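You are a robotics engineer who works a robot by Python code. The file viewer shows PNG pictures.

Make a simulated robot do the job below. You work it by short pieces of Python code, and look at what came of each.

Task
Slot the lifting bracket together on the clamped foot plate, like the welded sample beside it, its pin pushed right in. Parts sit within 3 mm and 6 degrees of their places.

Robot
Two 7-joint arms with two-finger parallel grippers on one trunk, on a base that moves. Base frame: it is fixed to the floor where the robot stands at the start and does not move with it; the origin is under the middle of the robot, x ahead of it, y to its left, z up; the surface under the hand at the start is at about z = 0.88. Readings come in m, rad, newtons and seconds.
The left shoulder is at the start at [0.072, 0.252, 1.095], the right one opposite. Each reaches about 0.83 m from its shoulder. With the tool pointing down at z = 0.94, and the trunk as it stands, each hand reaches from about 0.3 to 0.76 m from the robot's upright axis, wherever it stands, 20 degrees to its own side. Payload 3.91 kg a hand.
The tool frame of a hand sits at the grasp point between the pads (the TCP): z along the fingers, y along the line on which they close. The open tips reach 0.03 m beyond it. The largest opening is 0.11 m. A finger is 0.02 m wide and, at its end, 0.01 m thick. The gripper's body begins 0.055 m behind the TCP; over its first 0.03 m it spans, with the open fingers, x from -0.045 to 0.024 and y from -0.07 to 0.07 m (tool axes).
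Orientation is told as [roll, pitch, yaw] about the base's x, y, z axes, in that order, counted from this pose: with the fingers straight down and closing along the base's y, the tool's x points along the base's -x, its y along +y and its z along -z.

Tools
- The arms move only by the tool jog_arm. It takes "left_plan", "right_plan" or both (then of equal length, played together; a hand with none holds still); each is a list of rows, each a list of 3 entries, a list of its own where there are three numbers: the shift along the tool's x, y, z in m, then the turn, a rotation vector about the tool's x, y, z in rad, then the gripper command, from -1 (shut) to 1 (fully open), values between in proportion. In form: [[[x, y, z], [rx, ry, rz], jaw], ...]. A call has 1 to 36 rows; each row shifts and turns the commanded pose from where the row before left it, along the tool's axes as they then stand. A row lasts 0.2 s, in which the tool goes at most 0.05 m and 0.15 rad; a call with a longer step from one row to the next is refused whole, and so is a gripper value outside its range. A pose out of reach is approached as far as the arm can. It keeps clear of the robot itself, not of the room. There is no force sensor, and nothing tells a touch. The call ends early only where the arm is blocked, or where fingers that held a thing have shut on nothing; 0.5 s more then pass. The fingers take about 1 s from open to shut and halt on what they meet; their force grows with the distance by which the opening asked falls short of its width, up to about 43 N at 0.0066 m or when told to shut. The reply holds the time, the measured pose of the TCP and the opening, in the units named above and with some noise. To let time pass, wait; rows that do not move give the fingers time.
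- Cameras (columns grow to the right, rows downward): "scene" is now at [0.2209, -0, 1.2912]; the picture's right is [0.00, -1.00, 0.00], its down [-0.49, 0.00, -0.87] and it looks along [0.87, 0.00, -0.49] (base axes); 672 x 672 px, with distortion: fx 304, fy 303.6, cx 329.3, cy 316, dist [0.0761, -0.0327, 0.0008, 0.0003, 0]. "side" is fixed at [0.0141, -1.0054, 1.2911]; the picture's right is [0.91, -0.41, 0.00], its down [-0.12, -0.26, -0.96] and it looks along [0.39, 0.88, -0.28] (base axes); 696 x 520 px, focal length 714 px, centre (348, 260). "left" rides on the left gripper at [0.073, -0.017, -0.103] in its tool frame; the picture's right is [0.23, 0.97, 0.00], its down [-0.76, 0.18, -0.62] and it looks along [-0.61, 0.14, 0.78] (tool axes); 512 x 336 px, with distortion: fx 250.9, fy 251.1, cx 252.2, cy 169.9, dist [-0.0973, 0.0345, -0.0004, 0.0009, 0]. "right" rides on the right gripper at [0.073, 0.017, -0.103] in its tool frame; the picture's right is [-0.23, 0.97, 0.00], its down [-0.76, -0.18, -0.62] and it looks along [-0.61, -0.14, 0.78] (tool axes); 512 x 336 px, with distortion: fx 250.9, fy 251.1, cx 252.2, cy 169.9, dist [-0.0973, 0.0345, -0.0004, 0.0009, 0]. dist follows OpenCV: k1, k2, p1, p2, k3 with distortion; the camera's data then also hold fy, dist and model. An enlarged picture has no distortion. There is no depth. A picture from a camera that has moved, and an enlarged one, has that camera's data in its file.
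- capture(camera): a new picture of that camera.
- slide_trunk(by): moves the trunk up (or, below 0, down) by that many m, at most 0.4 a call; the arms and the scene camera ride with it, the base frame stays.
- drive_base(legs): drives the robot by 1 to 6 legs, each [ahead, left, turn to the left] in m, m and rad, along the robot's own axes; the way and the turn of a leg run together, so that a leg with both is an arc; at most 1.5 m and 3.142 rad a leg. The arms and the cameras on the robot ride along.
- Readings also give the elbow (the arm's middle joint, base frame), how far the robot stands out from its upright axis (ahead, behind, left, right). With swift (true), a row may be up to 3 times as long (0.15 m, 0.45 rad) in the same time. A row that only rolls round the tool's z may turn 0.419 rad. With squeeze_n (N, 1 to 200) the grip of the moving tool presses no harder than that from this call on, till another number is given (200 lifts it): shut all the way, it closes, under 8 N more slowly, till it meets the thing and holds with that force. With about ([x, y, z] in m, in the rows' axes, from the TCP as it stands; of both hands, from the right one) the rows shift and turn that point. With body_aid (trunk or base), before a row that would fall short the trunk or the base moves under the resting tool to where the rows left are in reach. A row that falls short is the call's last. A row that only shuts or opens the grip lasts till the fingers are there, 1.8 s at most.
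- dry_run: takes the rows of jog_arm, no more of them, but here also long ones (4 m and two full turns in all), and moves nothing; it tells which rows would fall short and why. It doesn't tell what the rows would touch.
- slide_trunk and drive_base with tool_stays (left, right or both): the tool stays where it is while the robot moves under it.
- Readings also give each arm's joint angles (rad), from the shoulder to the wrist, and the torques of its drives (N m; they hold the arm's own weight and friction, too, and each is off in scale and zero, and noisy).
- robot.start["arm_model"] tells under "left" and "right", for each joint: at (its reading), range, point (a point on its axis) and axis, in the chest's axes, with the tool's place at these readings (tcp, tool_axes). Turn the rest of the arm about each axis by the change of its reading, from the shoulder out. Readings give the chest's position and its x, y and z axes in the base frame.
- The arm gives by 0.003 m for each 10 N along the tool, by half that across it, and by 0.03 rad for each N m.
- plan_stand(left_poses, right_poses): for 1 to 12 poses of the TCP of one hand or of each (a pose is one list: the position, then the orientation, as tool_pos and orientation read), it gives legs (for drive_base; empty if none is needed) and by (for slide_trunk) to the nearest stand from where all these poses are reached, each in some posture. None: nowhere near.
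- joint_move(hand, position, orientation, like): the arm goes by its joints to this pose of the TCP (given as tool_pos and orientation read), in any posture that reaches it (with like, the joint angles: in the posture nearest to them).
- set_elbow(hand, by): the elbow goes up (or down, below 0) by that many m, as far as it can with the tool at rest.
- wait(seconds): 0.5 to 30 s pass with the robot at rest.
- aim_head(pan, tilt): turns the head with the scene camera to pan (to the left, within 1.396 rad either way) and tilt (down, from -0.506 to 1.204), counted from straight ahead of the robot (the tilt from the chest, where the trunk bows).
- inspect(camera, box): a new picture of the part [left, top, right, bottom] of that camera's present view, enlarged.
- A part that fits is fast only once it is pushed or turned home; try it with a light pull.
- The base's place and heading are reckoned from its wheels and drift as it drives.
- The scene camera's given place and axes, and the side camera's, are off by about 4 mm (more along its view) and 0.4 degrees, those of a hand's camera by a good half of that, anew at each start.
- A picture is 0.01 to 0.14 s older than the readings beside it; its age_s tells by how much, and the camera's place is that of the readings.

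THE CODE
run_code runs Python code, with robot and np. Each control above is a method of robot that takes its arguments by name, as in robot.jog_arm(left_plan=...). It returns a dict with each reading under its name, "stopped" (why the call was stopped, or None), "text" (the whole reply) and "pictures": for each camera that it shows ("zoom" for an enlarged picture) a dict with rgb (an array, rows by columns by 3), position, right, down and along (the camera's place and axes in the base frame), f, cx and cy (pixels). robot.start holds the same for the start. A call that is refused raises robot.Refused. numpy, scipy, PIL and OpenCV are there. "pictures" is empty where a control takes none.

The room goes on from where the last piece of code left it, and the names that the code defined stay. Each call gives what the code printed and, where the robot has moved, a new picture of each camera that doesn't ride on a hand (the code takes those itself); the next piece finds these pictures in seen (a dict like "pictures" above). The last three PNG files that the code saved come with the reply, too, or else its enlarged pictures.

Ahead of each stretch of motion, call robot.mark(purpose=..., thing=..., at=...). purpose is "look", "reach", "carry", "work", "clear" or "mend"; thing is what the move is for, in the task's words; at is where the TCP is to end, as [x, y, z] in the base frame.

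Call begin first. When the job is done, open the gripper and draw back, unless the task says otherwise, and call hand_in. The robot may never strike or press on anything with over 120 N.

Request:
begin()

```text
The code runs in /workdir/runs/start0.
t: 0.0
left_tool_pos: [0.3556, 0.0863, 1.2044]
left_orientation: [0.0, -0.001, 0.0]
left_gripper_width: 0.1099
left_joint angles: [2.56, 0.407, -1.138, 1.805, 2.189, -2.011, 1.639]
left_joint torques: [10.12, -0.6, 5.12, -1.78, 0.01, -0.35, -0.05]
left_elbow: [0.3501, 0.3569, 1.2481]
right_tool_pos: [0.3448, -0.2606, 1.1612]
right_orientation: [0.0, -0.001, 0.001]
right_gripper_width: 0.11
right_joint angles: [0.372, 2.325, 0.738, 2.087, 2.45, -1.56, 0.864]
right_joint torques: [7.0, 5.57, 5.18, -4.85, 0.08, 0.01, -0.03]
right_elbow: [0.1325, -0.4812, 1.3331]
trunk travel left (down, up): [-0.359, 0.155]
robot x, y, heading: [0.001, 0.0001, 0.005]
stands out: [0.43, 0.304, 0.428, 0.56]
chest position: [0.0541, -0.0005, 1.104]
chest axes: [[0.8651, 0.0, -0.5017], [0.0, 1.0, 0.0], [0.5017, 0.0, 0.8651]]
head pan, tilt: [0.0, 0.511]
at 0 s; pictures: scene, side
```

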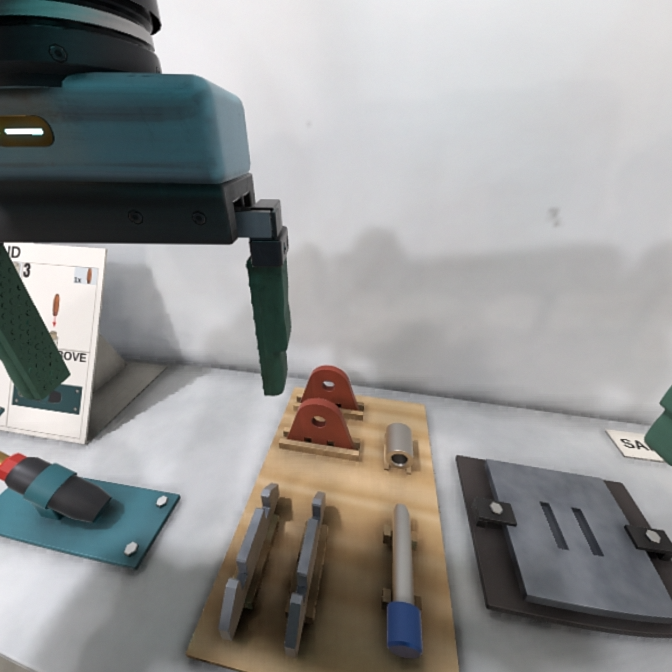

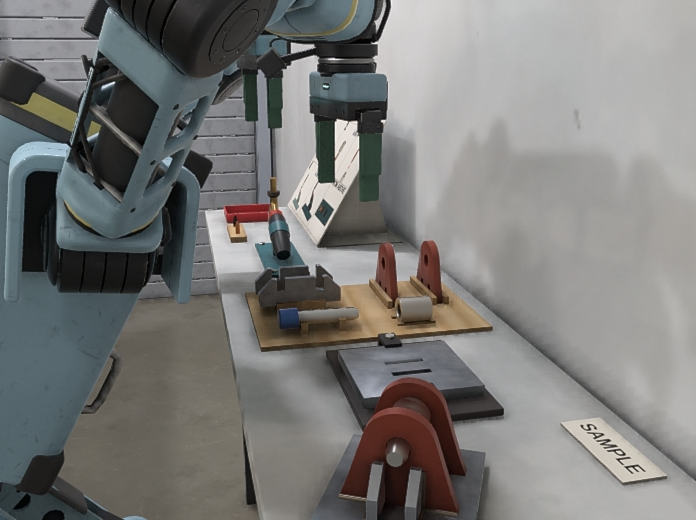

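```python
from PIL import Image
import cv2, json
def save(p,name): Image.fromarray(p['rgb']).save(name)
print({k:(v if k not in('pictures','text') else None) for k,v in robot.start.items()})
print({k:v for k,v in robot.start['pictures']['scene'].items() if k!='rgb'})
r=robot.inspect(camera='side',box=[290,350,520,520]); save(r['pictures']['zoom'],'a.png')
print({k:v for k,v in r['pictures']['zoom'].items() if k!='rgb'})
r=robot.inspect(camera='side',box=[240,220,500,370]); save(r['pictures']['zoom'],'b.png')
r=robot.inspect(camera='scene',box=[180,350,502,672]); save(r['pictures']['zoom'],'c.png')
```

```text
{'stopped': None, 'text': None, 't': 0.0, 'left_tool_pos': [0.3556, 0.0863, 1.2044], 'left_orientation': [0.0, -0.001, 0.0], 'left_gripper_width': 0.1099, 'left_joint angles': [2.56, 0.407, -1.138, 1.805, 2.189, -2.011, 1.639], 'left_joint torques': [10.12, -0.6, 5.12, -1.78, 0.01, -0.35, -0.05], 'left_elbow': [0.3501, 0.3569, 1.2481], 'right_tool_pos': [0.3448, -0.2606, 1.1612], 'right_orientation': [0.0, -0.001, 0.001], 'right_gripper_width': 0.11, 'right_joint angles': [0.372, 2.325, 0.738, 2.087, 2.45, -1.56, 0.864], 'right_joint torques': [7.0, 5.57, 5.18, -4.85, 0.08, 0.01, -0.03], 'right_elbow': [0.1325, -0.4812, 1.3331], 'trunk travel left (down, up)': [-0.359, 0.155], 'robot x, y, heading': [0.001, 0.0001, 0.005], 'stands out': [0.43, 0.304, 0.428, 0.56], 'chest position': [0.0541, -0.0005, 1.104], 'chest axes': [[0.8651, 0.0, -0.5017], [0.0, 1.0, 0.0], [0.5017, 0.0, 0.8651]], 'head pan, tilt': [0.0, 0.511], 'pictures': None, 'arm_model': {'left': {'at': [2.56057, 0.40579, -1.13795, 1.8045, 2.18899, -2.0101, 1.63834], 'range': [[-1.15192, 2.96706], [-0.40143, 2.56563], [-2.56563, 2.56563], [0.03491, 2.51327], [-2.86234, 2.86234], [-2.00713, 2.00713], [-3.00197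, 3.00197]], 'point': [[0.02, 0.182, 0.0], [0.02, 0.252, 0.0], [0.0703, 0.2914, 0.0767], [0.1832, 0.3584, 0.2715], [0.1706, 0.2753, 0.3308], [0.115, 0.0867, 0.4013], [0.1425, 0.0867, 0.3537]], 'axis': [[0.0, -1.0, 0.0], [-0.8359, 0.0, 0.5488], [-0.5042, -0.3948, -0.768], [0.8497, -0.3854, -0.3598], [0.2666, 0.9028, -0.3374], [-0.8631, 0.0678, -0.5004], [-0.5015, 0.0004, 0.8651]], 'slides': [False, False, False, False, False, False, False], 'tcp': [0.2102, 0.0867, 0.2369], 'tool_axes': [[-0.8651, 0.0003, -0.5015], [0.0004, 1.0, -0.0002], [0.5015, -0.0004, -0.8651]]}, 'right': {'at': [0.37158, 2.32391, 0.73775, 2.08689, 2.45009, -1.55963, 0.86376], 'range': [[-1.15192, 2.96706], [-0.40143, 2.56563], [-2.56563, 2.56563], [0.03491, 2.51327], [-2.86234, 2.86234], [-2.00713, 2.00713], [-3.00197, 3.00197]], 'point': [[0.02, -0.182, 0.0], [0.02, -0.252, 0.0], [-0.0048, -0.3248, 0.0636], [-0.0473, -0.481, 0.2339], [0.0096, -0.4185, 0.2924], [0.1281, -0.2597, 0.3586], [0.1557, -0.2597, 0.3111]], 'axis': [[0.0, -1.0, 0.0], [-0.9318, 0.0, -0.363], [-0.2483, -0.7295, 0.6373], [-0.8227, 0.5061, 0.2588], [0.5673, 0.7601, 0.3169], [0.6569, -0.6497, 0.3825], [0.5029, -0.0003, -0.8643]], 'slides': [False, False, False, False, False, False, False], 'tcp': [0.2236, -0.2598, 0.1944], 'tool_axes': [[-0.8643, 0.0001, -0.5029], [0.0003, 1.0, -0.0002], [0.5029, -0.0003, -0.8643]]}}}
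{'position': array([ 0.2209, -0.    ,  1.2912]), 'right': array([ 0., -1.,  0.]), 'down': array([-0.4889,  0.    , -0.8723]), 'along': array([ 0.8723,  0.    , -0.4889]), 'f': 304.0, 'cx': 329.3, 'cy': 316.0, 'fy': 303.6, 'dist': array([ 0.0761, -0.0327,  0.0008,  0.0003,  0.    ]), 'model': 'radial', 'age_s': 0.03}
{'position': array([ 0.0141, -1.0054,  1.2911]), 'right': array([ 0.9125, -0.4091,  0.    ]), 'down': array([-0.115 , -0.2564, -0.9597]), 'along': array([ 0.3927,  0.8757, -0.281 ]), 'f': 2161.7, 'cx': 175.5, 'cy': -266.8, 'age_s': 0.038}
at 0 s; pictures: a.png, b.png, c.png
```

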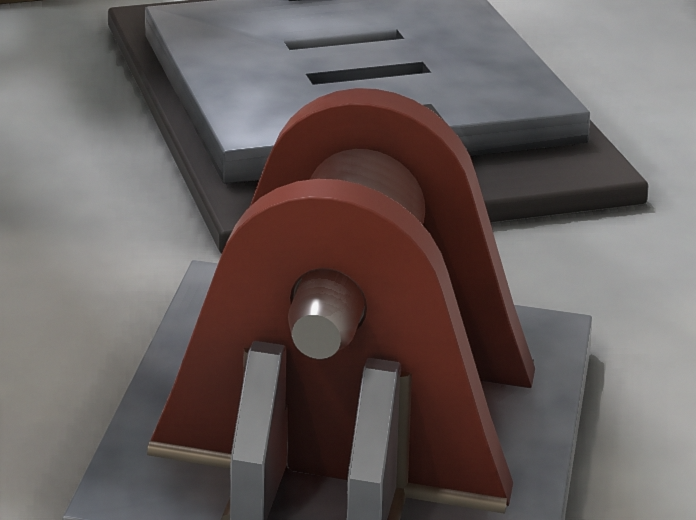

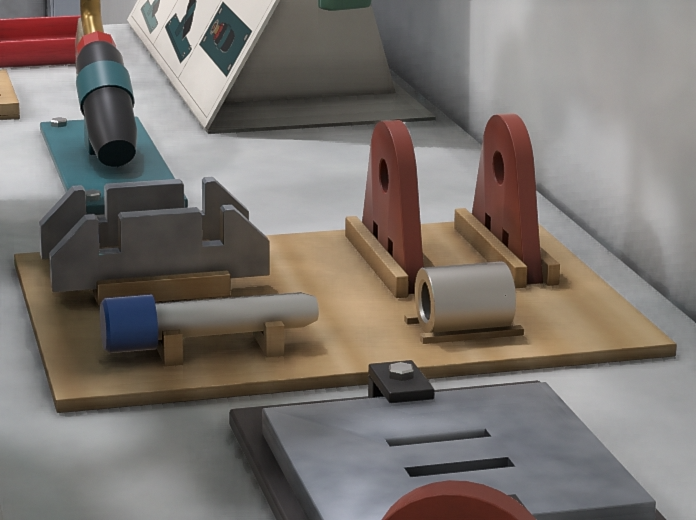

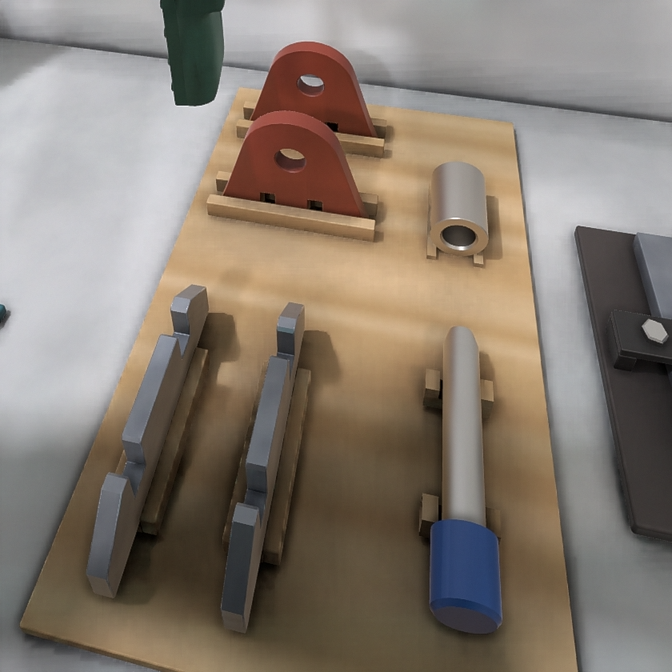

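```python
P0={}
for c in ['left','right','scene','side']:
    P0[c]=robot.capture(camera=c)['pictures'][c]
save(P0['left'],'a.png'); save(P0['right'],'b.png')
r=robot.inspect(camera='scene',box=[440,420,672,652]); save(r['pictures']['zoom'],'c.png')
```

```text
at 0 s; pictures: a.png, b.png, c.png
```

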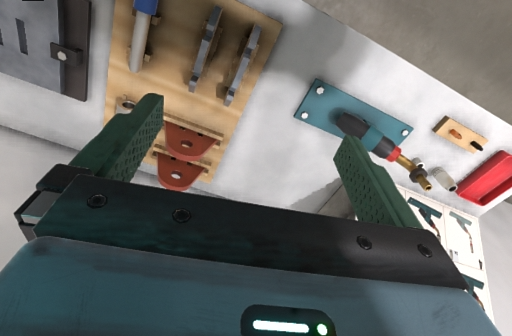

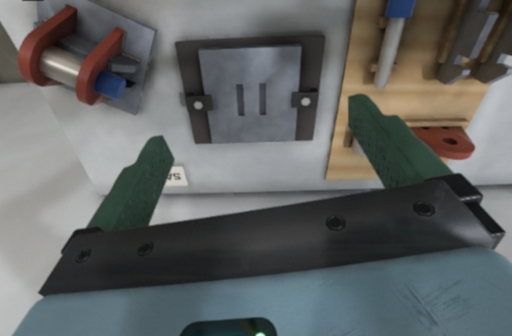

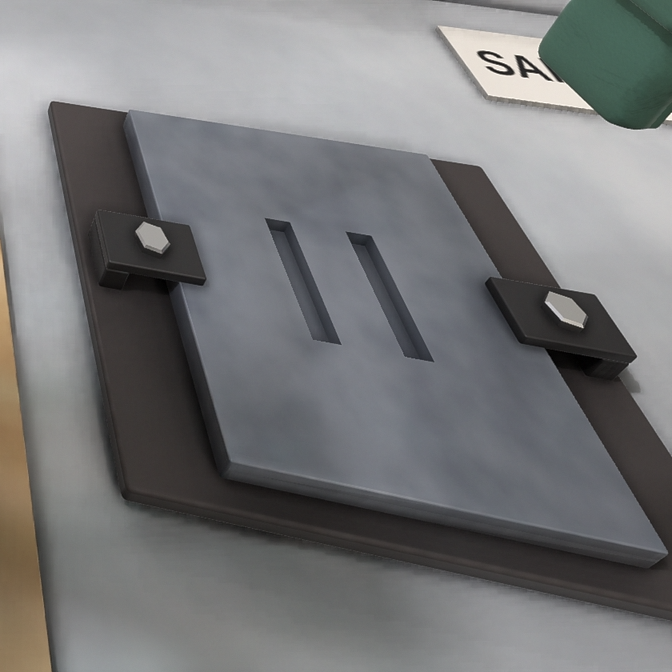

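```python
Z={}
def zoom(cam,box,name,key=None):
    p=robot.inspect(camera=cam,box=box)['pictures']['zoom']; save(p,name); Z[key or name]=p
    print(key or name,p['rgb'].shape,{k:(np.round(v,4).tolist() if hasattr(v,'shape') else v) for k,v in p.items() if k!='rgb'})
    return p
zoom('right',[0,0,180,130],'a.png','r_sample')
zoom('right',[165,25,335,155],'b.png','r_plate')
zoom('right',[330,0,512,180],'c.png','r_board')
```

```text
r_sample (333, 512, 3) {'position': [0.2728, -0.2431, 1.2632], 'right': [0.2276, 0.9737, 0.0005], 'down': [0.7604, -0.1781, 0.6246], 'along': [0.6083, -0.1417, -0.7809], 'f': 590.1, 'cx': 659.3, 'cy': 427.5, 'age_s': 0.025}
r_plate (333, 512, 3) {'position': [0.2728, -0.2431, 1.2632], 'right': [0.2276, 0.9737, 0.0005], 'down': [0.7604, -0.1781, 0.6246], 'along': [0.6083, -0.1417, -0.7809], 'f': 614.8, 'cx': 262.0, 'cy': 369.2, 'age_s': 0.025}
r_board (333, 512, 3) {'position': [0.2728, -0.2431, 1.2632], 'right': [0.2276, 0.9737, 0.0005], 'down': [0.7604, -0.1781, 0.6246], 'along': [0.6083, -0.1417, -0.7809], 'f': 435.4, 'cx': 25.4, 'cy': 313.7, 'age_s': 0.025}
at 0 s; pictures: a.png, b.png, c.png
```

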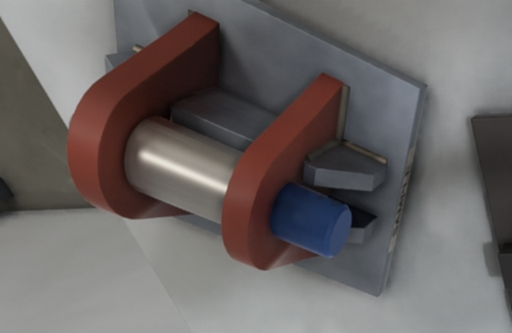

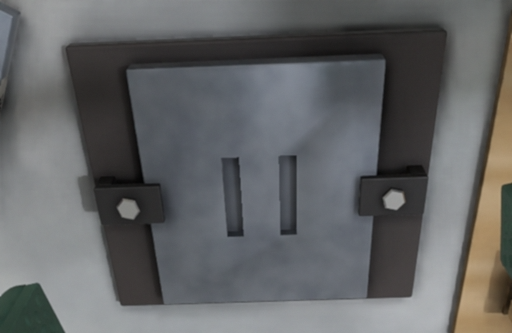

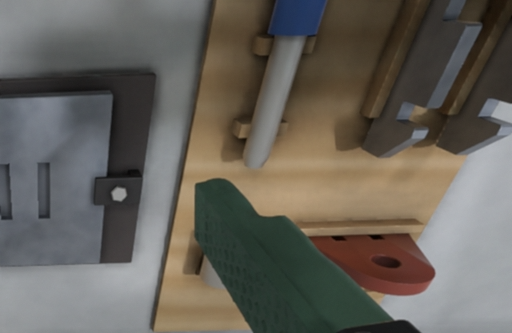

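```python
zoom('side',[248,255,364,342],'a.png','s_ribs')
zoom('side',[356,235,472,330],'b.png','s_lugs')
zoom('side',[320,325,510,425],'c.png','s_plate')
```

```text
s_ribs (520, 696, 3) {'position': [0.0141, -1.0054, 1.2911], 'right': [0.9125, -0.4091, 0.0], 'down': [-0.115, -0.2564, -0.9597], 'along': [0.3927, 0.8757, -0.281], 'f': 4269.6, 'cx': 599.0, 'cy': 29.9, 'age_s': 0.038}
s_lugs (520, 696, 3) {'position': [0.0141, -1.0054, 1.2911], 'right': [0.9125, -0.4091, 0.0], 'down': [-0.115, -0.2564, -0.9597], 'along': [0.3927, 0.8757, -0.281], 'f': 3910.1, 'cx': -13.3, 'cy': 136.8, 'age_s': 0.038}
s_plate (520, 696, 3) {'position': [0.0141, -1.0054, 1.2911], 'right': [0.9125, -0.4091, 0.0], 'down': [-0.115, -0.2564, -0.9597], 'along': [0.3927, 0.8757, -0.281], 'f': 2616.8, 'cx': 102.6, 'cy': -161.3, 'age_s': 0.038}
at 0 s; pictures: a.png, b.png, c.png
```

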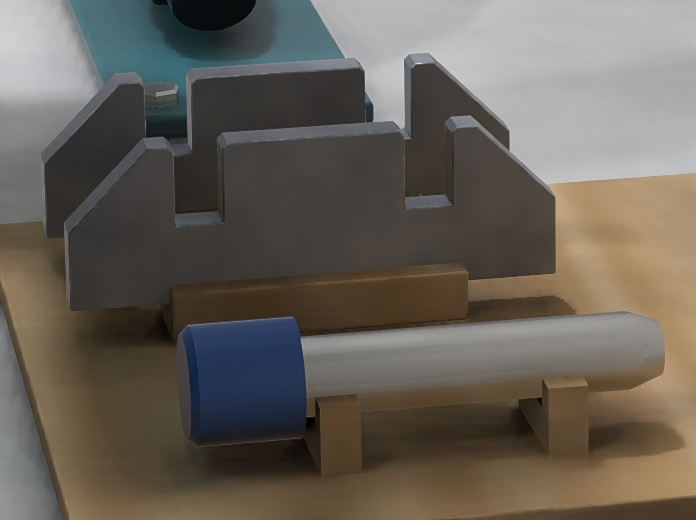

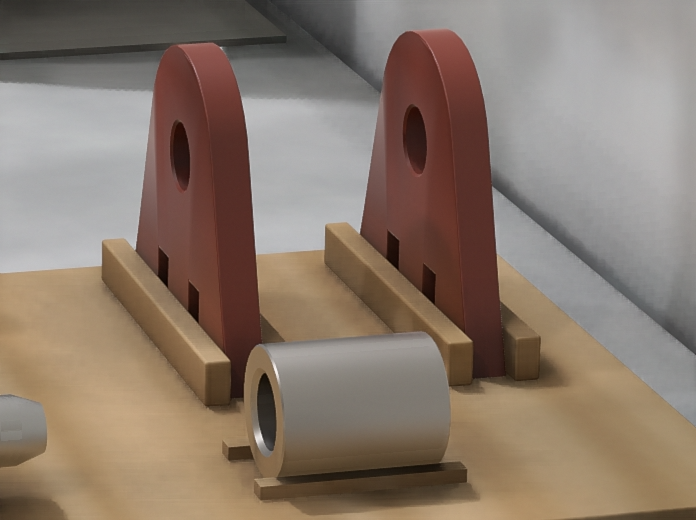

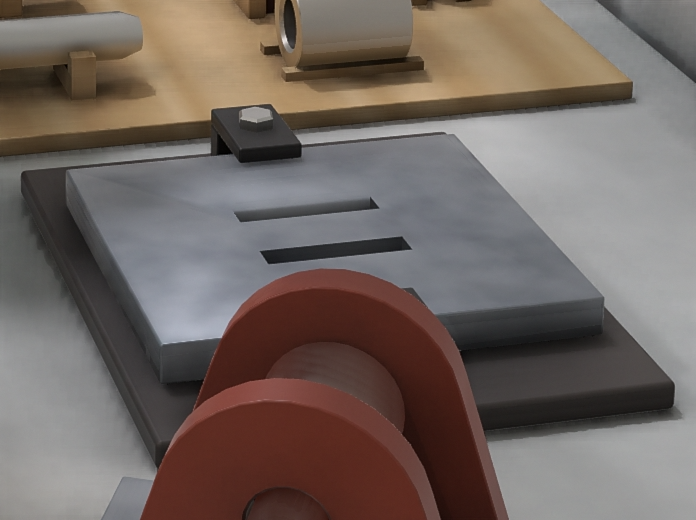

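```python
zoom('scene',[190,475,375,660],'a.png','c_ribs')
zoom('scene',[270,350,430,510],'b.png','c_lugs')
zoom('scene',[450,430,672,652],'c.png','c_plate')
```

```text
c_ribs (672, 672, 3) {'position': [0.2209, -0.0, 1.2912], 'right': [0.0, -1.0, 0.0], 'down': [-0.4889, 0.0, -0.8723], 'along': [0.8723, 0.0, -0.4889], 'f': 1132.7, 'cx': 504.9, 'cy': -566.1, 'age_s': 0.03}
c_lugs (672, 672, 3) {'position': [0.2209, -0.0, 1.2912], 'right': [0.0, -1.0, 0.0], 'down': [-0.4889, 0.0, -0.8723], 'along': [0.8723, 0.0, -0.4889], 'f': 1286.0, 'cx': 249.8, 'cy': -135.8, 'age_s': 0.03}
c_plate (672, 672, 3) {'position': [0.2209, -0.0, 1.2912], 'right': [0.0, -1.0, 0.0], 'down': [-0.4889, 0.0, -0.8723], 'along': [0.8723, 0.0, -0.4889], 'f': 872.6, 'cx': -331.1, 'cy': -312.3, 'age_s': 0.03}
at 0 s; pictures: a.png, b.png, c.png
```

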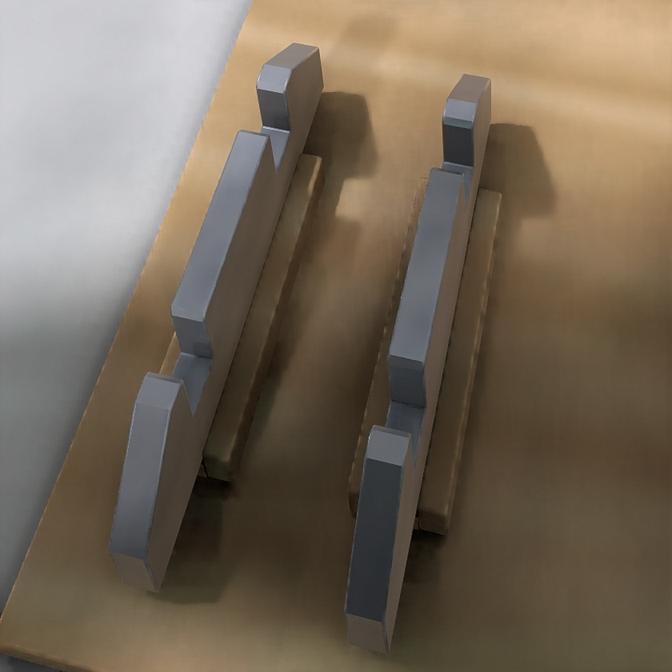

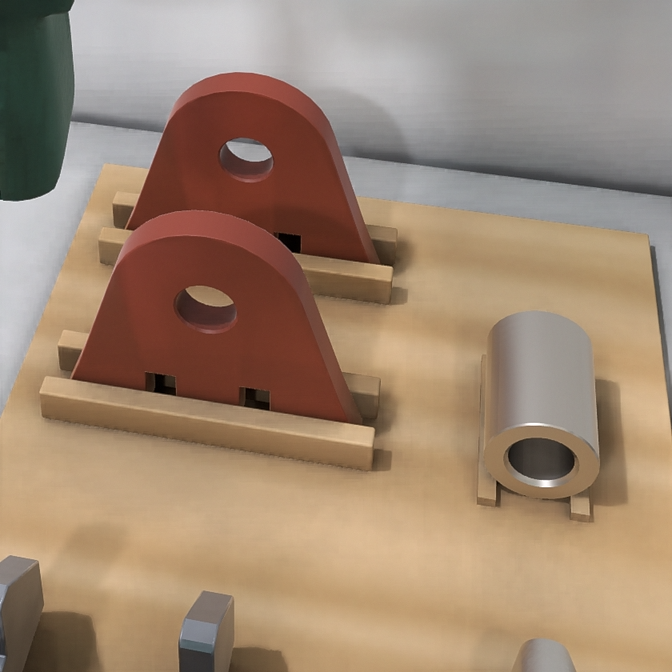

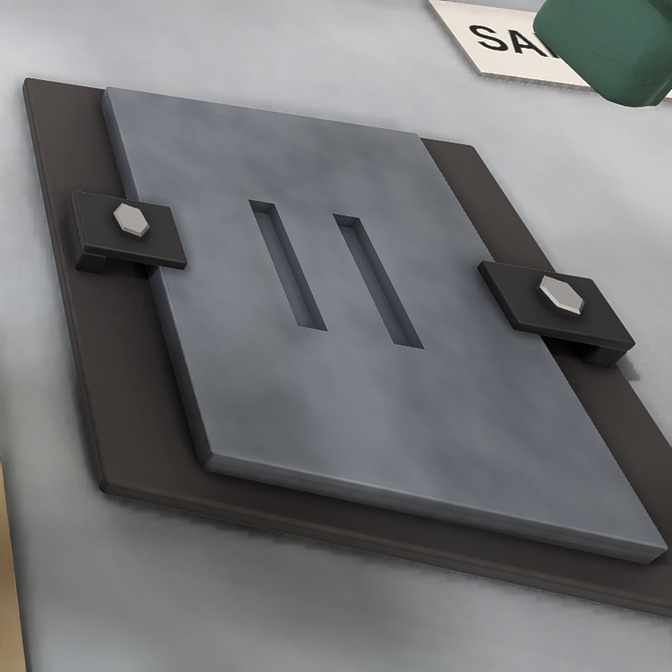

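```python
from scipy.spatial.transform import Rotation as Rot
from scipy.optimize import least_squares
np.set_printoptions(precision=4,suppress=True,linewidth=160)
def camR(p):
    R=np.array([p['right'],p['down'],p['along']],float).T
    U,S,Vt=np.linalg.svd(R); return U@Vt
def ray(p,u,v):
    if p.get('dist') is not None:
        K=np.array([[p['f'],0,p['cx']],[0,p.get('fy',p['f']),p['cy']],[0,0,1.]])
        x,y=cv2.undistortPoints(np.array([[[u,v]]],float),K,np.array(p['dist'],float))[0,0]
    else: x,y=(u-p['cx'])/p['f'],(v-p['cy'])/p['f']
    d=camR(p)@np.array([x,y,1.]); return np.array(p['position'],float),d/np.linalg.norm(d)
def proj(p,X):
    X=np.atleast_2d(np.array(X,float)); c=(X-np.array(p['position']))@camR(p)
    if p.get('dist') is not None:
        K=np.array([[p['f'],0,p['cx']],[0,p.get('fy',p['f']),p['cy']],[0,0,1.]])
        return cv2.projectPoints(c,np.zeros(3),np.zeros(3),K,np.array(p['dist'],float))[0][:,0]
    return np.c_[c[:,0]/c[:,2]*p['f']+p['cx'],c[:,1]/c[:,2]*p['f']+p['cy']]
def tri(obs):
    A=np.zeros((3,3));b=np.zeros(3);rs=[]
    for p,u,v in obs:
        if isinstance(p,str):p=Z[p]
        o,d=ray(p,u,v);M=np.eye(3)-np.outer(d,d);A+=M;b+=M@o;rs.append((o,M))
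    X=np.linalg.solve(A,b); return X,np.array([np.linalg.norm(M@(X-o)) for o,M in rs])*1000
def onz(p,u,v,z):
    if isinstance(p,str):p=Z[p]
    o,d=ray(p,u,v); return o+d*(z-o[2])/d[2]
pts={
'pFL':[('c_plate',107,88),('s_plate',452,134),('r_plate',367,298)],
'pFR':[('c_plate',418,134),('s_plate',604,297),('r_plate',163,303)],
'pNL':[('c_plate',211,455),('s_plate',67,170),('r_plate',385,60)],
'pNR':[('c_plate',668,547),('s_plate',161,345),('r_plate',127,69)],
'sL_FL':[('c_plate',248,199),('s_plate',371,197),('r_plate',296,234)],
'sL_FR':[('c_plate',274,203),('s_plate',380,208),('r_plate',280,235)],
'sL_NL':[('c_plate',299,326),('s_plate',233,212),('r_plate',296,155)],
'sL_NR':[('c_plate',327,331),('s_plate',241,223),('r_plate',279,156)],
'sR_FL':[('c_plate',332,213),('s_plate',402,236),('r_plate',243,236)],
'sR_FR':[('c_plate',359,217),('s_plate',412,249),('r_plate',227,237)],
'sR_NL':[('c_plate',395,344),('s_plate',260,251),('r_plate',239,157)],
'sR_NR':[('c_plate',425,349),('s_plate',268,264),('r_plate',221,158)],
'rib1_midNR':[('c_ribs',424,359),('s_ribs',227,139)],
'rib1_midFR':[('c_ribs',462,175),('s_ribs',401,129)],
'rib1_NRtop':[('c_ribs',386,620),('s_ribs',68,231)],
'rib1_NRbot':[('c_ribs',388,654),('s_ribs',72,310)],
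'rib2_midNR':[('c_ribs',204,311),('s_ribs',195,77)],
'rib2_midFR':[('c_ribs',268,135),('s_ribs',360,67)],
'rib2_NRtop':[('c_ribs',147,559),('s_ribs',45,162)],
'lug1hole':[('c_lugs',206,309),('s_lugs',180,155)],
'lug2hole':[('c_lugs',246,160),('s_lugs',415,139)],
'sleeveface':[('c_lugs',541,461),('s_lugs',264,412)],
}
W={}
for k,o in pts.items():
    W[k],e=tri(o);print(k,W[k],e)
```

```text
pFL [ 0.5079 -0.2223  0.9036] [4.1324 3.3024 1.8685]
pFR [ 0.4815 -0.3599  0.9035] [3.1349 3.1698 1.9777]
pNL [ 0.3611 -0.1944  0.9043] [4.2765 3.2663 2.0976]
pNR [ 0.3349 -0.3308  0.9046] [2.3467 2.2075 1.069 ]
sL_FL [ 0.4508 -0.2603  0.904 ] [3.4212 3.257  1.8879]
sL_FR [ 0.4488 -0.2705  0.9044] [3.3581 3.084  1.7644]
sL_NL [ 0.4007 -0.2509  0.9041] [3.2977 2.773  1.5245]
sL_NR [ 0.3989 -0.2607  0.9043] [3.3286 2.7514 1.5317]
sR_FL [ 0.4443 -0.2935  0.9043] [3.3086 3.0306 1.885 ]
sR_FR [ 0.4423 -0.3037  0.9045] [3.0964 2.7453 1.6571]
sR_NL [ 0.3942 -0.2838  0.9046] [3.1771 2.7727 1.3044]
sR_NR [ 0.3922 -0.294   0.9048] [3.0357 2.485  1.4273]
rib1_midNR [0.3618 0.02   0.9438] [3.9026 3.9026]
rib1_midFR [0.4078 0.0117 0.9423] [4.4728 4.4728]
rib1_NRtop [0.3194 0.0269 0.9223] [3.6705 3.6705]
rib1_NRbot [0.3196 0.0275 0.8999] [3.9557 3.9557]
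rib2_midNR [0.3729 0.0789 0.9431] [4.1224 4.1224]
rib2_midFR [0.4189 0.0705 0.9422] [4.2215 4.2215]
rib2_NRtop [0.3304 0.0853 0.9224] [4.248 4.248]
lug1hole [0.5323 0.0142 0.9477] [4.4481 4.4481]
lug2hole [0.6072 0.0008 0.9469] [4.6635 4.6635]
sleeveface [ 0.5026 -0.0984  0.9076] [3.7908 3.7908]
at 0 s; pictures: none, as the robot has not moved
```

```python
zoom('left',[105,0,290,120],'a.png','l_ribs')
zoom('left',[105,85,265,200],'b.png','l_lugs')
zoom('left',[0,0,170,110],'c.png','l_plate')
print(onz('c_lugs',70,122,0.88),onz('c_lugs',672,194,0.88))
```

```text
l_ribs (333, 512, 3) {'position': [0.2828, 0.0687, 1.3066], 'right': [-0.2271, 0.9739, 0.0007], 'down': [0.7616, 0.177, 0.6233], 'along': [0.6069, 0.1421, -0.7819], 'f': 640.0, 'cx': 405.9, 'cy': 460.5, 'age_s': 0.039}
l_lugs (333, 512, 3) {'position': [0.2828, 0.0687, 1.3066], 'right': [-0.2271, 0.9739, 0.0007], 'down': [0.7616, 0.177, 0.6233], 'along': [0.6069, 0.1421, -0.7819], 'f': 698.2, 'cx': 451.6, 'cy': 245.9, 'age_s': 0.039}
l_plate (333, 512, 3) {'position': [0.2828, 0.0687, 1.3066], 'right': [-0.2271, 0.9739, 0.0007], 'down': [0.7616, 0.177, 0.6233], 'along': [0.6069, 0.1421, -0.7819], 'f': 683.4, 'cx': 739.6, 'cy': 496.4, 'age_s': 0.039}
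[0.7006 0.0866 0.88  ] [ 0.6519 -0.1894  0.88  ]
at 0 s; pictures: a.png, b.png, c.png
```

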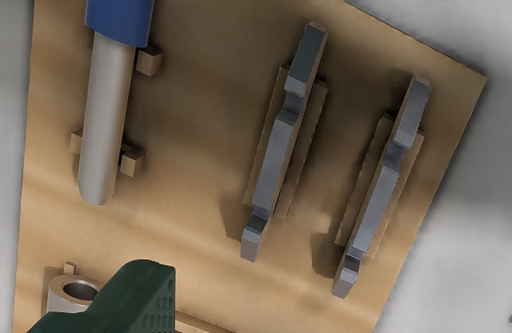

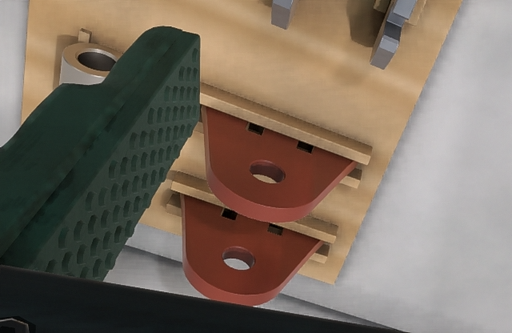

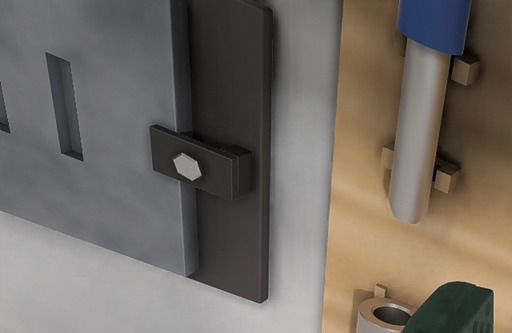

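```python
zoom('side',[270,60,430,210],'a.png','s_rg0')
zoom('right',[372,0,512,92],'b.png','r_ribs')
zoom('scene',[330,490,505,665],'c.png','c_pin')
```

```text
s_rg0 (520, 696, 3) {'position': [0.0141, -1.0054, 1.2911], 'right': [0.9125, -0.4091, 0.0], 'down': [-0.115, -0.2564, -0.9597], 'along': [0.3927, 0.8757, -0.281], 'f': 2476.4, 'cx': 341.1, 'cy': 693.3, 'age_s': 0.038}
r_ribs (333, 512, 3) {'position': [0.2728, -0.2431, 1.2632], 'right': [0.2276, 0.9737, 0.0005], 'down': [0.7604, -0.1781, 0.6246], 'along': [0.6083, -0.1417, -0.7809], 'f': 824.3, 'cx': -402.9, 'cy': 595.8, 'age_s': 0.025}
c_pin (672, 672, 3) {'position': [0.2209, -0.0, 1.2912], 'right': [0.0, -1.0, 0.0], 'down': [-0.4889, 0.0, -0.8723], 'along': [0.8723, 0.0, -0.4889], 'f': 1208.7, 'cx': -2.3, 'cy': -664.2, 'age_s': 0.03}
at 0 s; pictures: a.png, b.png, c.png
```

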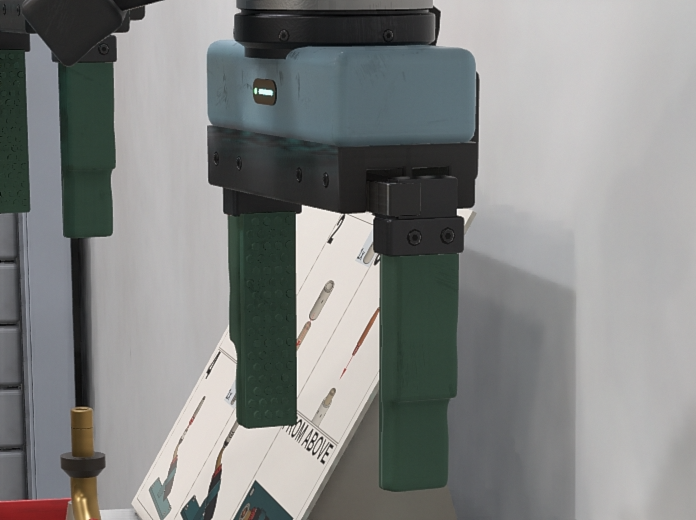

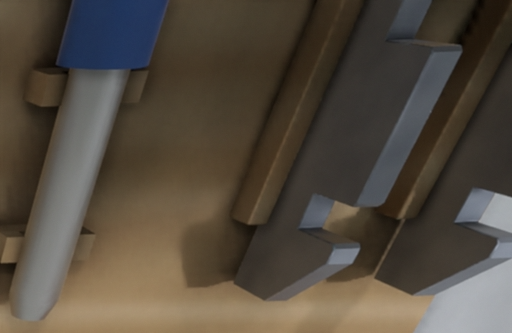

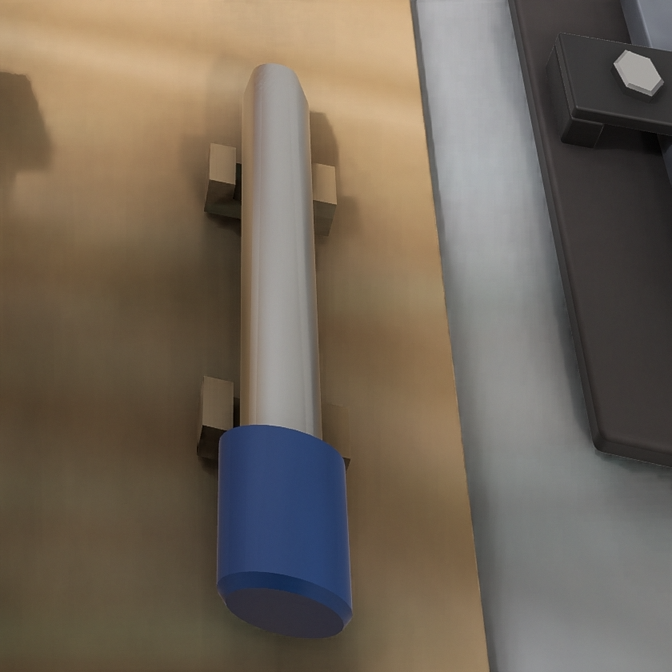

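```python
CAMOF=lambda k:{'c':'scene','s':'side','l':'left','r':'right'}[k[0]]
pts['pFL'].append(('l_plate',185,277))
pts['sL_NL'].append(('l_plate',69,62));pts['sL_NR'].append(('l_plate',45,52));pts['sL_FL'].append(('l_plate',83,161));pts['sL_FR'].append(('l_plate',61,153));pts['sR_FL'].append(('l_plate',11,134))
pts['boltL']=[('c_plate',131,217),('s_plate',256,113),('r_plate',394,201),('l_plate',186,167),('c_pin',639,72)]
pts['boltR']=[('c_plate',563,293),('r_plate',128,210)]
pts['lug1hole'].append(('l_lugs',267,172));pts['lug2hole'].append(('l_lugs',239,258));pts['lug1hole'].append(('r_board',386,262))
pts['boardFL']=[('c_lugs',105,164),('l_lugs',335,287)]
pts['boardFR']=[('c_lugs',649,234),('s_plate',633,82)]
pts['sleeveface'].append(('l_lugs',95,61))
pts['rib1_midNR'].append(('r_ribs',434,52));pts['rib1_midFR'].append(('r_ribs',355,204))
pts['rib1_midNR'].append(('l_ribs',276,120));pts['rib2_midNR'].append(('l_ribs',383,166))
cams=['scene','side','left','right']
sig={'scene':[.0025,.0025,.004]+[.005]*3,'side':[.0025,.0025,.004]+[.005]*3,'left':[.0014,.0014,.0022]+[.0027]*3,'right':[.0014,.0014,.0022]+[.0027]*3}
def corr(p,c):
    R=camR(p);q=dict(p);q['position']=np.array(p['position'])+R@c[:3]
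    R2=R@Rot.from_rotvec(c[3:]).as_matrix();q['right'],q['down'],q['along']=R2.T;return q
keys=list(pts)
def res(x):
    C={c:x[6*i:6*i+6] for i,c in enumerate(cams)};X=x[24:].reshape(-1,3);r=[]
    Zc={k:corr(Z[k],C[CAMOF(k)]) for k in Z}
    for k,Xi in zip(keys,X):
        for pk,u,v in pts[k]: r+=list((proj(Zc[pk],Xi)[0]-[u+.5,v+.5])/1.2)
    for c in cams: r+=list(C[c]/sig[c])
    zs=X[:12,2]; r+=list((zs-zs.mean())/0.0001)
    return np.array(r)
x0=np.r_[np.zeros(24),np.concatenate([tri(pts[k])[0] for k in keys])]
s=least_squares(res,x0,x_scale=1e-3,loss='soft_l1')
C={c:s.x[6*i:6*i+6] for i,c in enumerate(cams)}
for c in cams: print(c,C[c][:3]*1000,np.degrees(C[c][3:]))
i=0
for k,Xi in zip(keys,s.x[24:].reshape(-1,3)):
    n=2*len(pts[k]);W[k]=Xi;print(k,Xi,np.round(s.fun[i:i+n]*1.2,1));i+=n
print('wall',tri([(corr(P0['scene'],C['scene']),555,216),(corr(P0['side'],C['side']),577,119)]))
```

```text
scene [ 1.5399 -0.1356  2.9353] [0.3123 0.3564 0.2524]
side [-0.1275  1.3512 -0.0565] [-0.1899 -0.0737 -0.005 ]
left [ 0.0062  0.5339 -2.229 ] [ 0.0307 -0.0444 -0.0478]
right [ 0.4599 -0.4691  0.2182] [ 0.0685  0.0301 -0.0768]
pFL [ 0.508  -0.2235  0.902 ] [-0.2 -1.   0.1 -0.4 -1.  -0.9  0.3 -0.6]
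pFR [ 0.4818 -0.361   0.902 ] [ 0.8 -0.5 -0.5 -0.3  0.3  1. ]
pNL [ 0.3616 -0.1951  0.902 ] [ 0.6 -2.4 -0.8  0.1  0.3 -0.7]
pNR [ 0.3354 -0.3317  0.902 ] [ 0.1  0.9  0.4 -0.9  0.2  1.3]
sL_FL [ 0.4512 -0.2613  0.902 ] [ 0.3  0.2 -0.5  0.1  0.2  0.6 -0.1  0.8]
sL_FR [ 0.4493 -0.2714  0.902 ] [-0.3  0.4 -0.   0.8  0.1  0.1 -0.1  0.4]
sL_NL [ 0.4012 -0.2517  0.902 ] [-0.1 -0.2 -0.  -1.1 -0.2  0.  -0.3 -0.4]
sL_NR [ 0.3993 -0.2616  0.902 ] [ 0.1 -0.1  0.1 -0.2 -0.4 -0.2  0.3 -0. ]
sR_FL [ 0.4448 -0.2942  0.902 ] [-0.4  0.1 -0.1  0.5  0.8  0.3 -0.7 -0.1]
sR_FR [ 0.4428 -0.3047  0.902 ] [-0.4  0.6  0.4  0.5  0.2 -0.1]
sR_NL [ 0.3946 -0.2848  0.902 ] [-0.5 -0.1 -0.2  0.6 -0.6 -0. ]
sR_NR [ 0.3926 -0.295   0.902 ] [-0.6  0.5  0.5  0.6 -0.1 -0.4]
rib1_midNR [0.3635 0.0185 0.9401] [-0.5  0.   0.2 -0.1 -0.1  0.2 -0.4 -1. ]
rib1_midFR [0.4092 0.0096 0.9391] [ 0.6 -1.4 -1.2  1.1  0.6  0.1]
rib1_NRtop [0.3213 0.0258 0.918 ] [-0.1  0.5  1.  -0.2]
rib1_NRbot [0.3214 0.0264 0.8955] [ 0.1 -0.2 -0.3  0.1]
rib2_midNR [0.3748 0.0776 0.9393] [ 0.1  0.8  0.2 -0.2 -0.   2.8]
rib2_midFR [0.4206 0.0686 0.939 ] [-0.1  0.6  0.5 -0.3]
rib2_NRtop [0.3325 0.0847 0.9178] [ 0.1 -0.4 -0.7  0.2]
lug1hole [0.5328 0.0111 0.946 ] [-0.1 -0.2  0.  -0.2  0.2 -0.  -0.9 -1.1]
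lug2hole [ 0.6068 -0.0029  0.9457] [ 0.  -0.3 -0.3  0.3 -0.2  0.4]
sleeveface [ 0.503  -0.1013  0.9057] [ 0.5  0.4  0.6 -0.5  2.5 -0.6]
boltL [ 0.437  -0.1994  0.9132] [ 0.5  1.2 -0.1  0.2  0.2 -0.7 -0.1  0.3 -0.3 -1.2]
boltR [ 0.4069 -0.3565  0.9128] [-0.  -0.1 -0.1 -0.2]
boardFL [0.6823 0.0628 0.8759] [ 0.1 -0.1  0.2 -0.2]
boardFR [ 0.6255 -0.1747  0.8859] [-0.1  0.4  0.3 -0.3]
wall (array([ 0.6423, -0.2981,  1.2055]), array([0.2109, 0.2109]))
at 0 s; pictures: none, as the robot has not moved
```

```python
from scipy import ndimage as ndi
def Rz(a): c,s=np.cos(a),np.sin(a); return np.array([[c,-s,0],[s,c,0],[0,0,1.]])
def seg(a,b,n):
    a=np.array(a,float);b=np.array(b,float);t=np.linspace(.2,.8,n)[:,None] if n<4 else np.linspace(.1,.9,n)[:,None]
    return a+(b-a)*t,np.tile((b-a)/np.linalg.norm(b-a),(n,1))
# all in mm, part frames. returns pts,tangents ; plus inside() for occlusion
def rib_prof(P):
    L,h,he,ni,no,nd,xt,ch=[P[k] for k in('rL','rh','rhe','rni','rno','rnd','rxt','rch')]
    half=[(ni-ch,h),(ni,h-ch),(ni,nd),(no,nd),(no,h-ch),(no+ch,h),(xt,h),(L,he),(L,0),(42,0)]
    return half
def rib_edges(P,cam):
    half=rib_prof(P);t=P['rt']/2;E=[]
    for sy in(-1,1):
        E.append(seg((-half[0][0],sy*t,half[0][1]),(half[0][0],sy*t,half[0][1]),10))
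        for sx in(-1,1):
            for i,n in((1,5),(2,3),(3,5),(6,6),(7,5),(8,5)):
                a,b=half[i],half[i+1];E.append(seg((sx*a[0],sy*t,a[1]),(sx*b[0],sy*t,b[1]),n))
    for sx in(-1,1):
        for i in(2,3,7,8): a=half[i];E.append(seg((sx*a[0],-t,a[1]),(sx*a[0],t,a[1]),2))
    return np.vstack([e[0] for e in E]),np.vstack([e[1] for e in E])
def rib_in(P,X,holder=True,e=.15):
    x,y,z=np.abs(X[...,0]),np.abs(X[...,1]),X[...,2]
    top=np.minimum(P['rh'],P['rh']-(x-P['rxt'])*(P['rh']-P['rhe'])/(P['rL']-P['rxt']))
    m=(y<P['rt']/2-e)&(x<P['rL']-e)&(z>e)&(z<top-e)&~((x>P['rni']-e)&(x<P['rno']+e)&(z>P['rnd']-e))
    m|=(y<P['rt']/2-e)&(x<25)&(z>-10)&(z<1)
    if holder: m|=(x<41)&(y<14)&(y>P['rt']/2)&(z<4)&(z>-10)
    return m
def circ(c,r,a0,a1,n,axis='x'):
    a=np.linspace(a0,a1,n,endpoint=False)+(a1-a0)/n/2
    return np.array(c,float)+r*np.c_[0*a,np.cos(a),np.sin(a)],np.c_[0*a,-np.sin(a),np.cos(a)]
def lug_tan(P):
    d=np.array([P['lw'],-P['lc']]);D=np.linalg.norm(d);return np.arctan2(d[1],d[0])+np.arccos(P['lR']/D)
def lug_edges(P,cam):
    t=P['lt']/2;E=[];a=lug_tan(P);R=P['lR']
    for sx in(-1,1):
        E.append(circ((sx*t,0,P['lc']),R,a,np.pi-a,14));E.append(circ((sx*t,P['lhy'],P['lh']),P['lr'],0,2*np.pi,20))
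        for sy in(-1,1):
            E.append(seg((sx*t,sy*R*np.cos(a),P['lc']+R*np.sin(a)),(sx*t,sy*P['lw'],0),10))
            for yy in(P['lni'],P['lno']):E.append(seg((sx*t,sy*yy,0),(sx*t,sy*yy,P['lnd']),7))
            E.append(seg((sx*t,sy*P['lni'],P['lnd']),(sx*t,sy*P['lno'],P['lnd']),3))
    return np.vstack([e[0] for e in E]),np.vstack([e[1] for e in E])
def lug_in(P,X,holder=True,e=.15):
    x,y,z=np.abs(X[...,0]),np.abs(X[...,1]),X[...,2];a=lug_tan(P);zz=z-P['lc']
    ang=np.arctan2(zz,y)
    body=np.where(ang>a,np.hypot(y,zz)<P['lR']-e,y*np.cos(a)+zz*np.sin(a)<P['lR']-e)
    m=(x<P['lt']/2-e)&body&(z>e)&(np.hypot(y,z-P['lh'])>P['lr']+e)&~((y>P['lni']-e)&(y<P['lno']+e)&(z<P['lnd']+e))
    if holder:m|=(x>P['lt']/2+.3)&(x<16)&(y<60)&(z<15.5)&(z>0)
    return m
def silh(cam,r,x0,x1,n):
    d=np.hypot(cam[1],cam[2]);a=np.arctan2(cam[2],cam[1]);b=np.arccos(min(1,r/d))
    return [seg((x0,r*np.cos(q),r*np.sin(q)),(x1,r*np.cos(q),r*np.sin(q)),n) for q in(a+b,a-b)]
def slv_edges(P,cam):
    E=silh(cam,P['sR'],-P['sL'],P['sL'],8)
    for sx in(-1,1):E.append(circ((sx*P['sL'],0,0),P['sR'],0,2*np.pi,28));E.append(circ((sx*P['sL'],0,0),P['sr'],0,2*np.pi,16))
    return np.vstack([e[0] for e in E]),np.vstack([e[1] for e in E])
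def slv_in(P,X,holder=True,e=.15):
    r=np.hypot(X[...,1],X[...,2]);m=(np.abs(X[...,0])<P['sL']-e)&(r<P['sR']-e)
    if holder:m|=(np.abs(X[...,0])<30)&(np.abs(X[...,1])<19)&(X[...,2]<-13)&(X[...,2]>-20)
    return m
def pin_edges(P,cam):  # x=0 at head's shoulder, +x to tip
    E=silh(cam,P['pR'],-P['pH']+2,0,8)+silh(cam,P['pr'],3,P['pL']-10,14)
    E+=[circ((0,0,0),P['pR'],0,2*np.pi,24),circ((-P['pH'],0,0),P['pR2'],0,2*np.pi,20),circ((P['pL'],0,0),P['pr2'],0,2*np.pi,14)]
    return np.vstack([e[0] for e in E]),np.vstack([e[1] for e in E])
def pin_in(P,X,holder=True,e=.15):
    x=X[...,0];r=np.hypot(X[...,1],X[...,2])
    R=np.where(x<-e,np.minimum(P['pR'],P['pR2']+x+P['pH']),np.minimum(P['pr'],P['pr2']+(P['pL']-x)*(P['pr']-P['pr2'])/10))
    m=(x>-P['pH']+e)&(x<P['pL']-e)&(r<R-e)
    if holder:m|=((np.abs(x-6)<6)|(np.abs(x-63)<6))&(np.abs(X[...,1])<19)&(X[...,2]<-3)&(X[...,2]>-25)&(r>P['pr'])
    return m
def plate_edges(P,cam):
    L,Wd=P['fL'],P['fW'];E=[]
    for s in(-1,1):
        E+=[seg((s*L,-Wd,0),(s*L,Wd,0),12),seg((-L,s*Wd,0),(-25,s*Wd,0),5),seg((L,s*Wd,0),(35,s*Wd,0),5)]
        for q in(-1,1):
            y=s*P['ss']+q*P['sw'];E.append(seg((-P['sl']+P['sx'],y+P['sy'],0),(P['sl']+P['sx'],y+P['sy'],0),10))
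            E.append(seg((q*P['sl']+P['sx'],s*P['ss']-P['sw']+P['sy'],0),(q*P['sl']+P['sx'],s*P['ss']+P['sw']+P['sy'],0),3))
    return np.vstack([e[0] for e in E]),np.vstack([e[1] for e in E])
def plate_in(P,X,holder=True,e=.15):
    return (np.abs(X[...,0])<14)&(np.abs(X[...,1])>58)&(np.abs(X[...,1])<97)&(X[...,2]<9)&(X[...,2]>0)
KIND={'rib':(rib_edges,rib_in),'lug':(lug_edges,lug_in),'slv':(slv_edges,slv_in),'pin':(pin_edges,pin_in),'pla':(plate_edges,plate_in)}
SH=dict(rL=66,rh=44,rhe=22.5,rni=25,rno=38,rnd=22,rxt=45,rch=1.5,rt=9,
 lw=52,lc=60,lR=31,lt=12,lh=60,lhy=0,lr=11,lni=11.7,lno=22,lnd=22.5,
 sR=18,sL=23,sr=12,pR=15,pR2=13,pH=30,pr=10,pr2=7,pL=93,
 fL=74.6,fW=70,ss=16.9,sw=5.2,sl=25.5,sx=0,sy=0)
y0=np.radians(-11)
ux=Rz(y0)[:,0]
Zc={k:corr(Z[k],C[CAMOF(k)]) for k in Z}
print(tri([(Zc['c_pin'],287,612),(Zc['s_ribs'],184,386)]),tri([(Zc['c_pin'],274,78),(Zc['s_ribs'],658,347)]))
POSE={'pla':np.r_[421.9,-278.1,902,0,0,y0],'rib1':np.r_[387.2,18.5,895.5,0,0,y0],'rib2':np.r_[398.6,77.5,895.5,0,0,y0],
'lug1':np.r_[W['lug1hole']*1000+6*ux-[0,0,60],0,0,y0],'lug2':np.r_[W['lug2hole']*1000+6*ux-[0,0,60],0,0,y0],'slv':np.r_[W['sleeveface']*1000+23*ux,0,0,y0],
'pin':np.r_[tri([(Zc['c_pin'],287,612),(Zc['s_ribs'],184,386)])[0]*1000+30*ux,0,0,y0]}
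def RT(po): return Rot.from_euler('xyz',po[3:]).as_matrix(),po[:3]
def world_edges(name,po,P,cpos):
    R,t=RT(po);X,T=KIND[name[:3]][0](P,R.T@(cpos*1000-t));return (X@R.T+t)/1000,T@R.T
def visible(X,cpos,poses,P,holders):
    d=cpos-X;d/=np.linalg.norm(d,axis=1)[:,None]
    S=X[:,None]*1000+d[:,None]*np.r_[np.arange(.5,12,.5),np.arange(12,170,1.5)][None,:,None];v=np.ones(len(X),bool)
    for n,po in poses.items():
        R,t=RT(po);v&=~KIND[n[:3]][1](P,(S-t)@R,holder=n in holders).any(1)
    return v
def overlay(p,poses,P,holders,name=None,sc=1):
    im=cv2.resize(p['rgb'],None,fx=sc,fy=sc,interpolation=cv2.INTER_CUBIC)
    for n,po in poses.items():
        X,T=world_edges(n,po,P,p['position']);v=visible(X,p['position'],poses,P,holders)&((X-p['position'])@p['along']>.02)
        if not v.any():continue
        for u in proj(p,X[v]):
            if abs(u).max()<5000:cv2.circle(im,(int((u[0]*sc-.5)*16),int((u[1]*sc-.5)*16)),20,(0,255,0),-1,cv2.LINE_AA,4)
    if name:Image.fromarray(im).save(name)
    return im
H0=set(POSE)
overlay(Zc['s_ribs'],POSE,SH,H0,'a.png');overlay(Zc['c_lugs'],POSE,SH,H0,'b.png');overlay(Zc['c_pin'],POSE,SH,H0,'c.png');
```

```text
(array([ 0.3216, -0.0669,  0.9072]), array([0.2676, 0.2676])) (array([ 0.4397, -0.0887,  0.9066]), array([0.0962, 0.0962]))
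at 0 s; pictures: a.png, b.png, c.png
```

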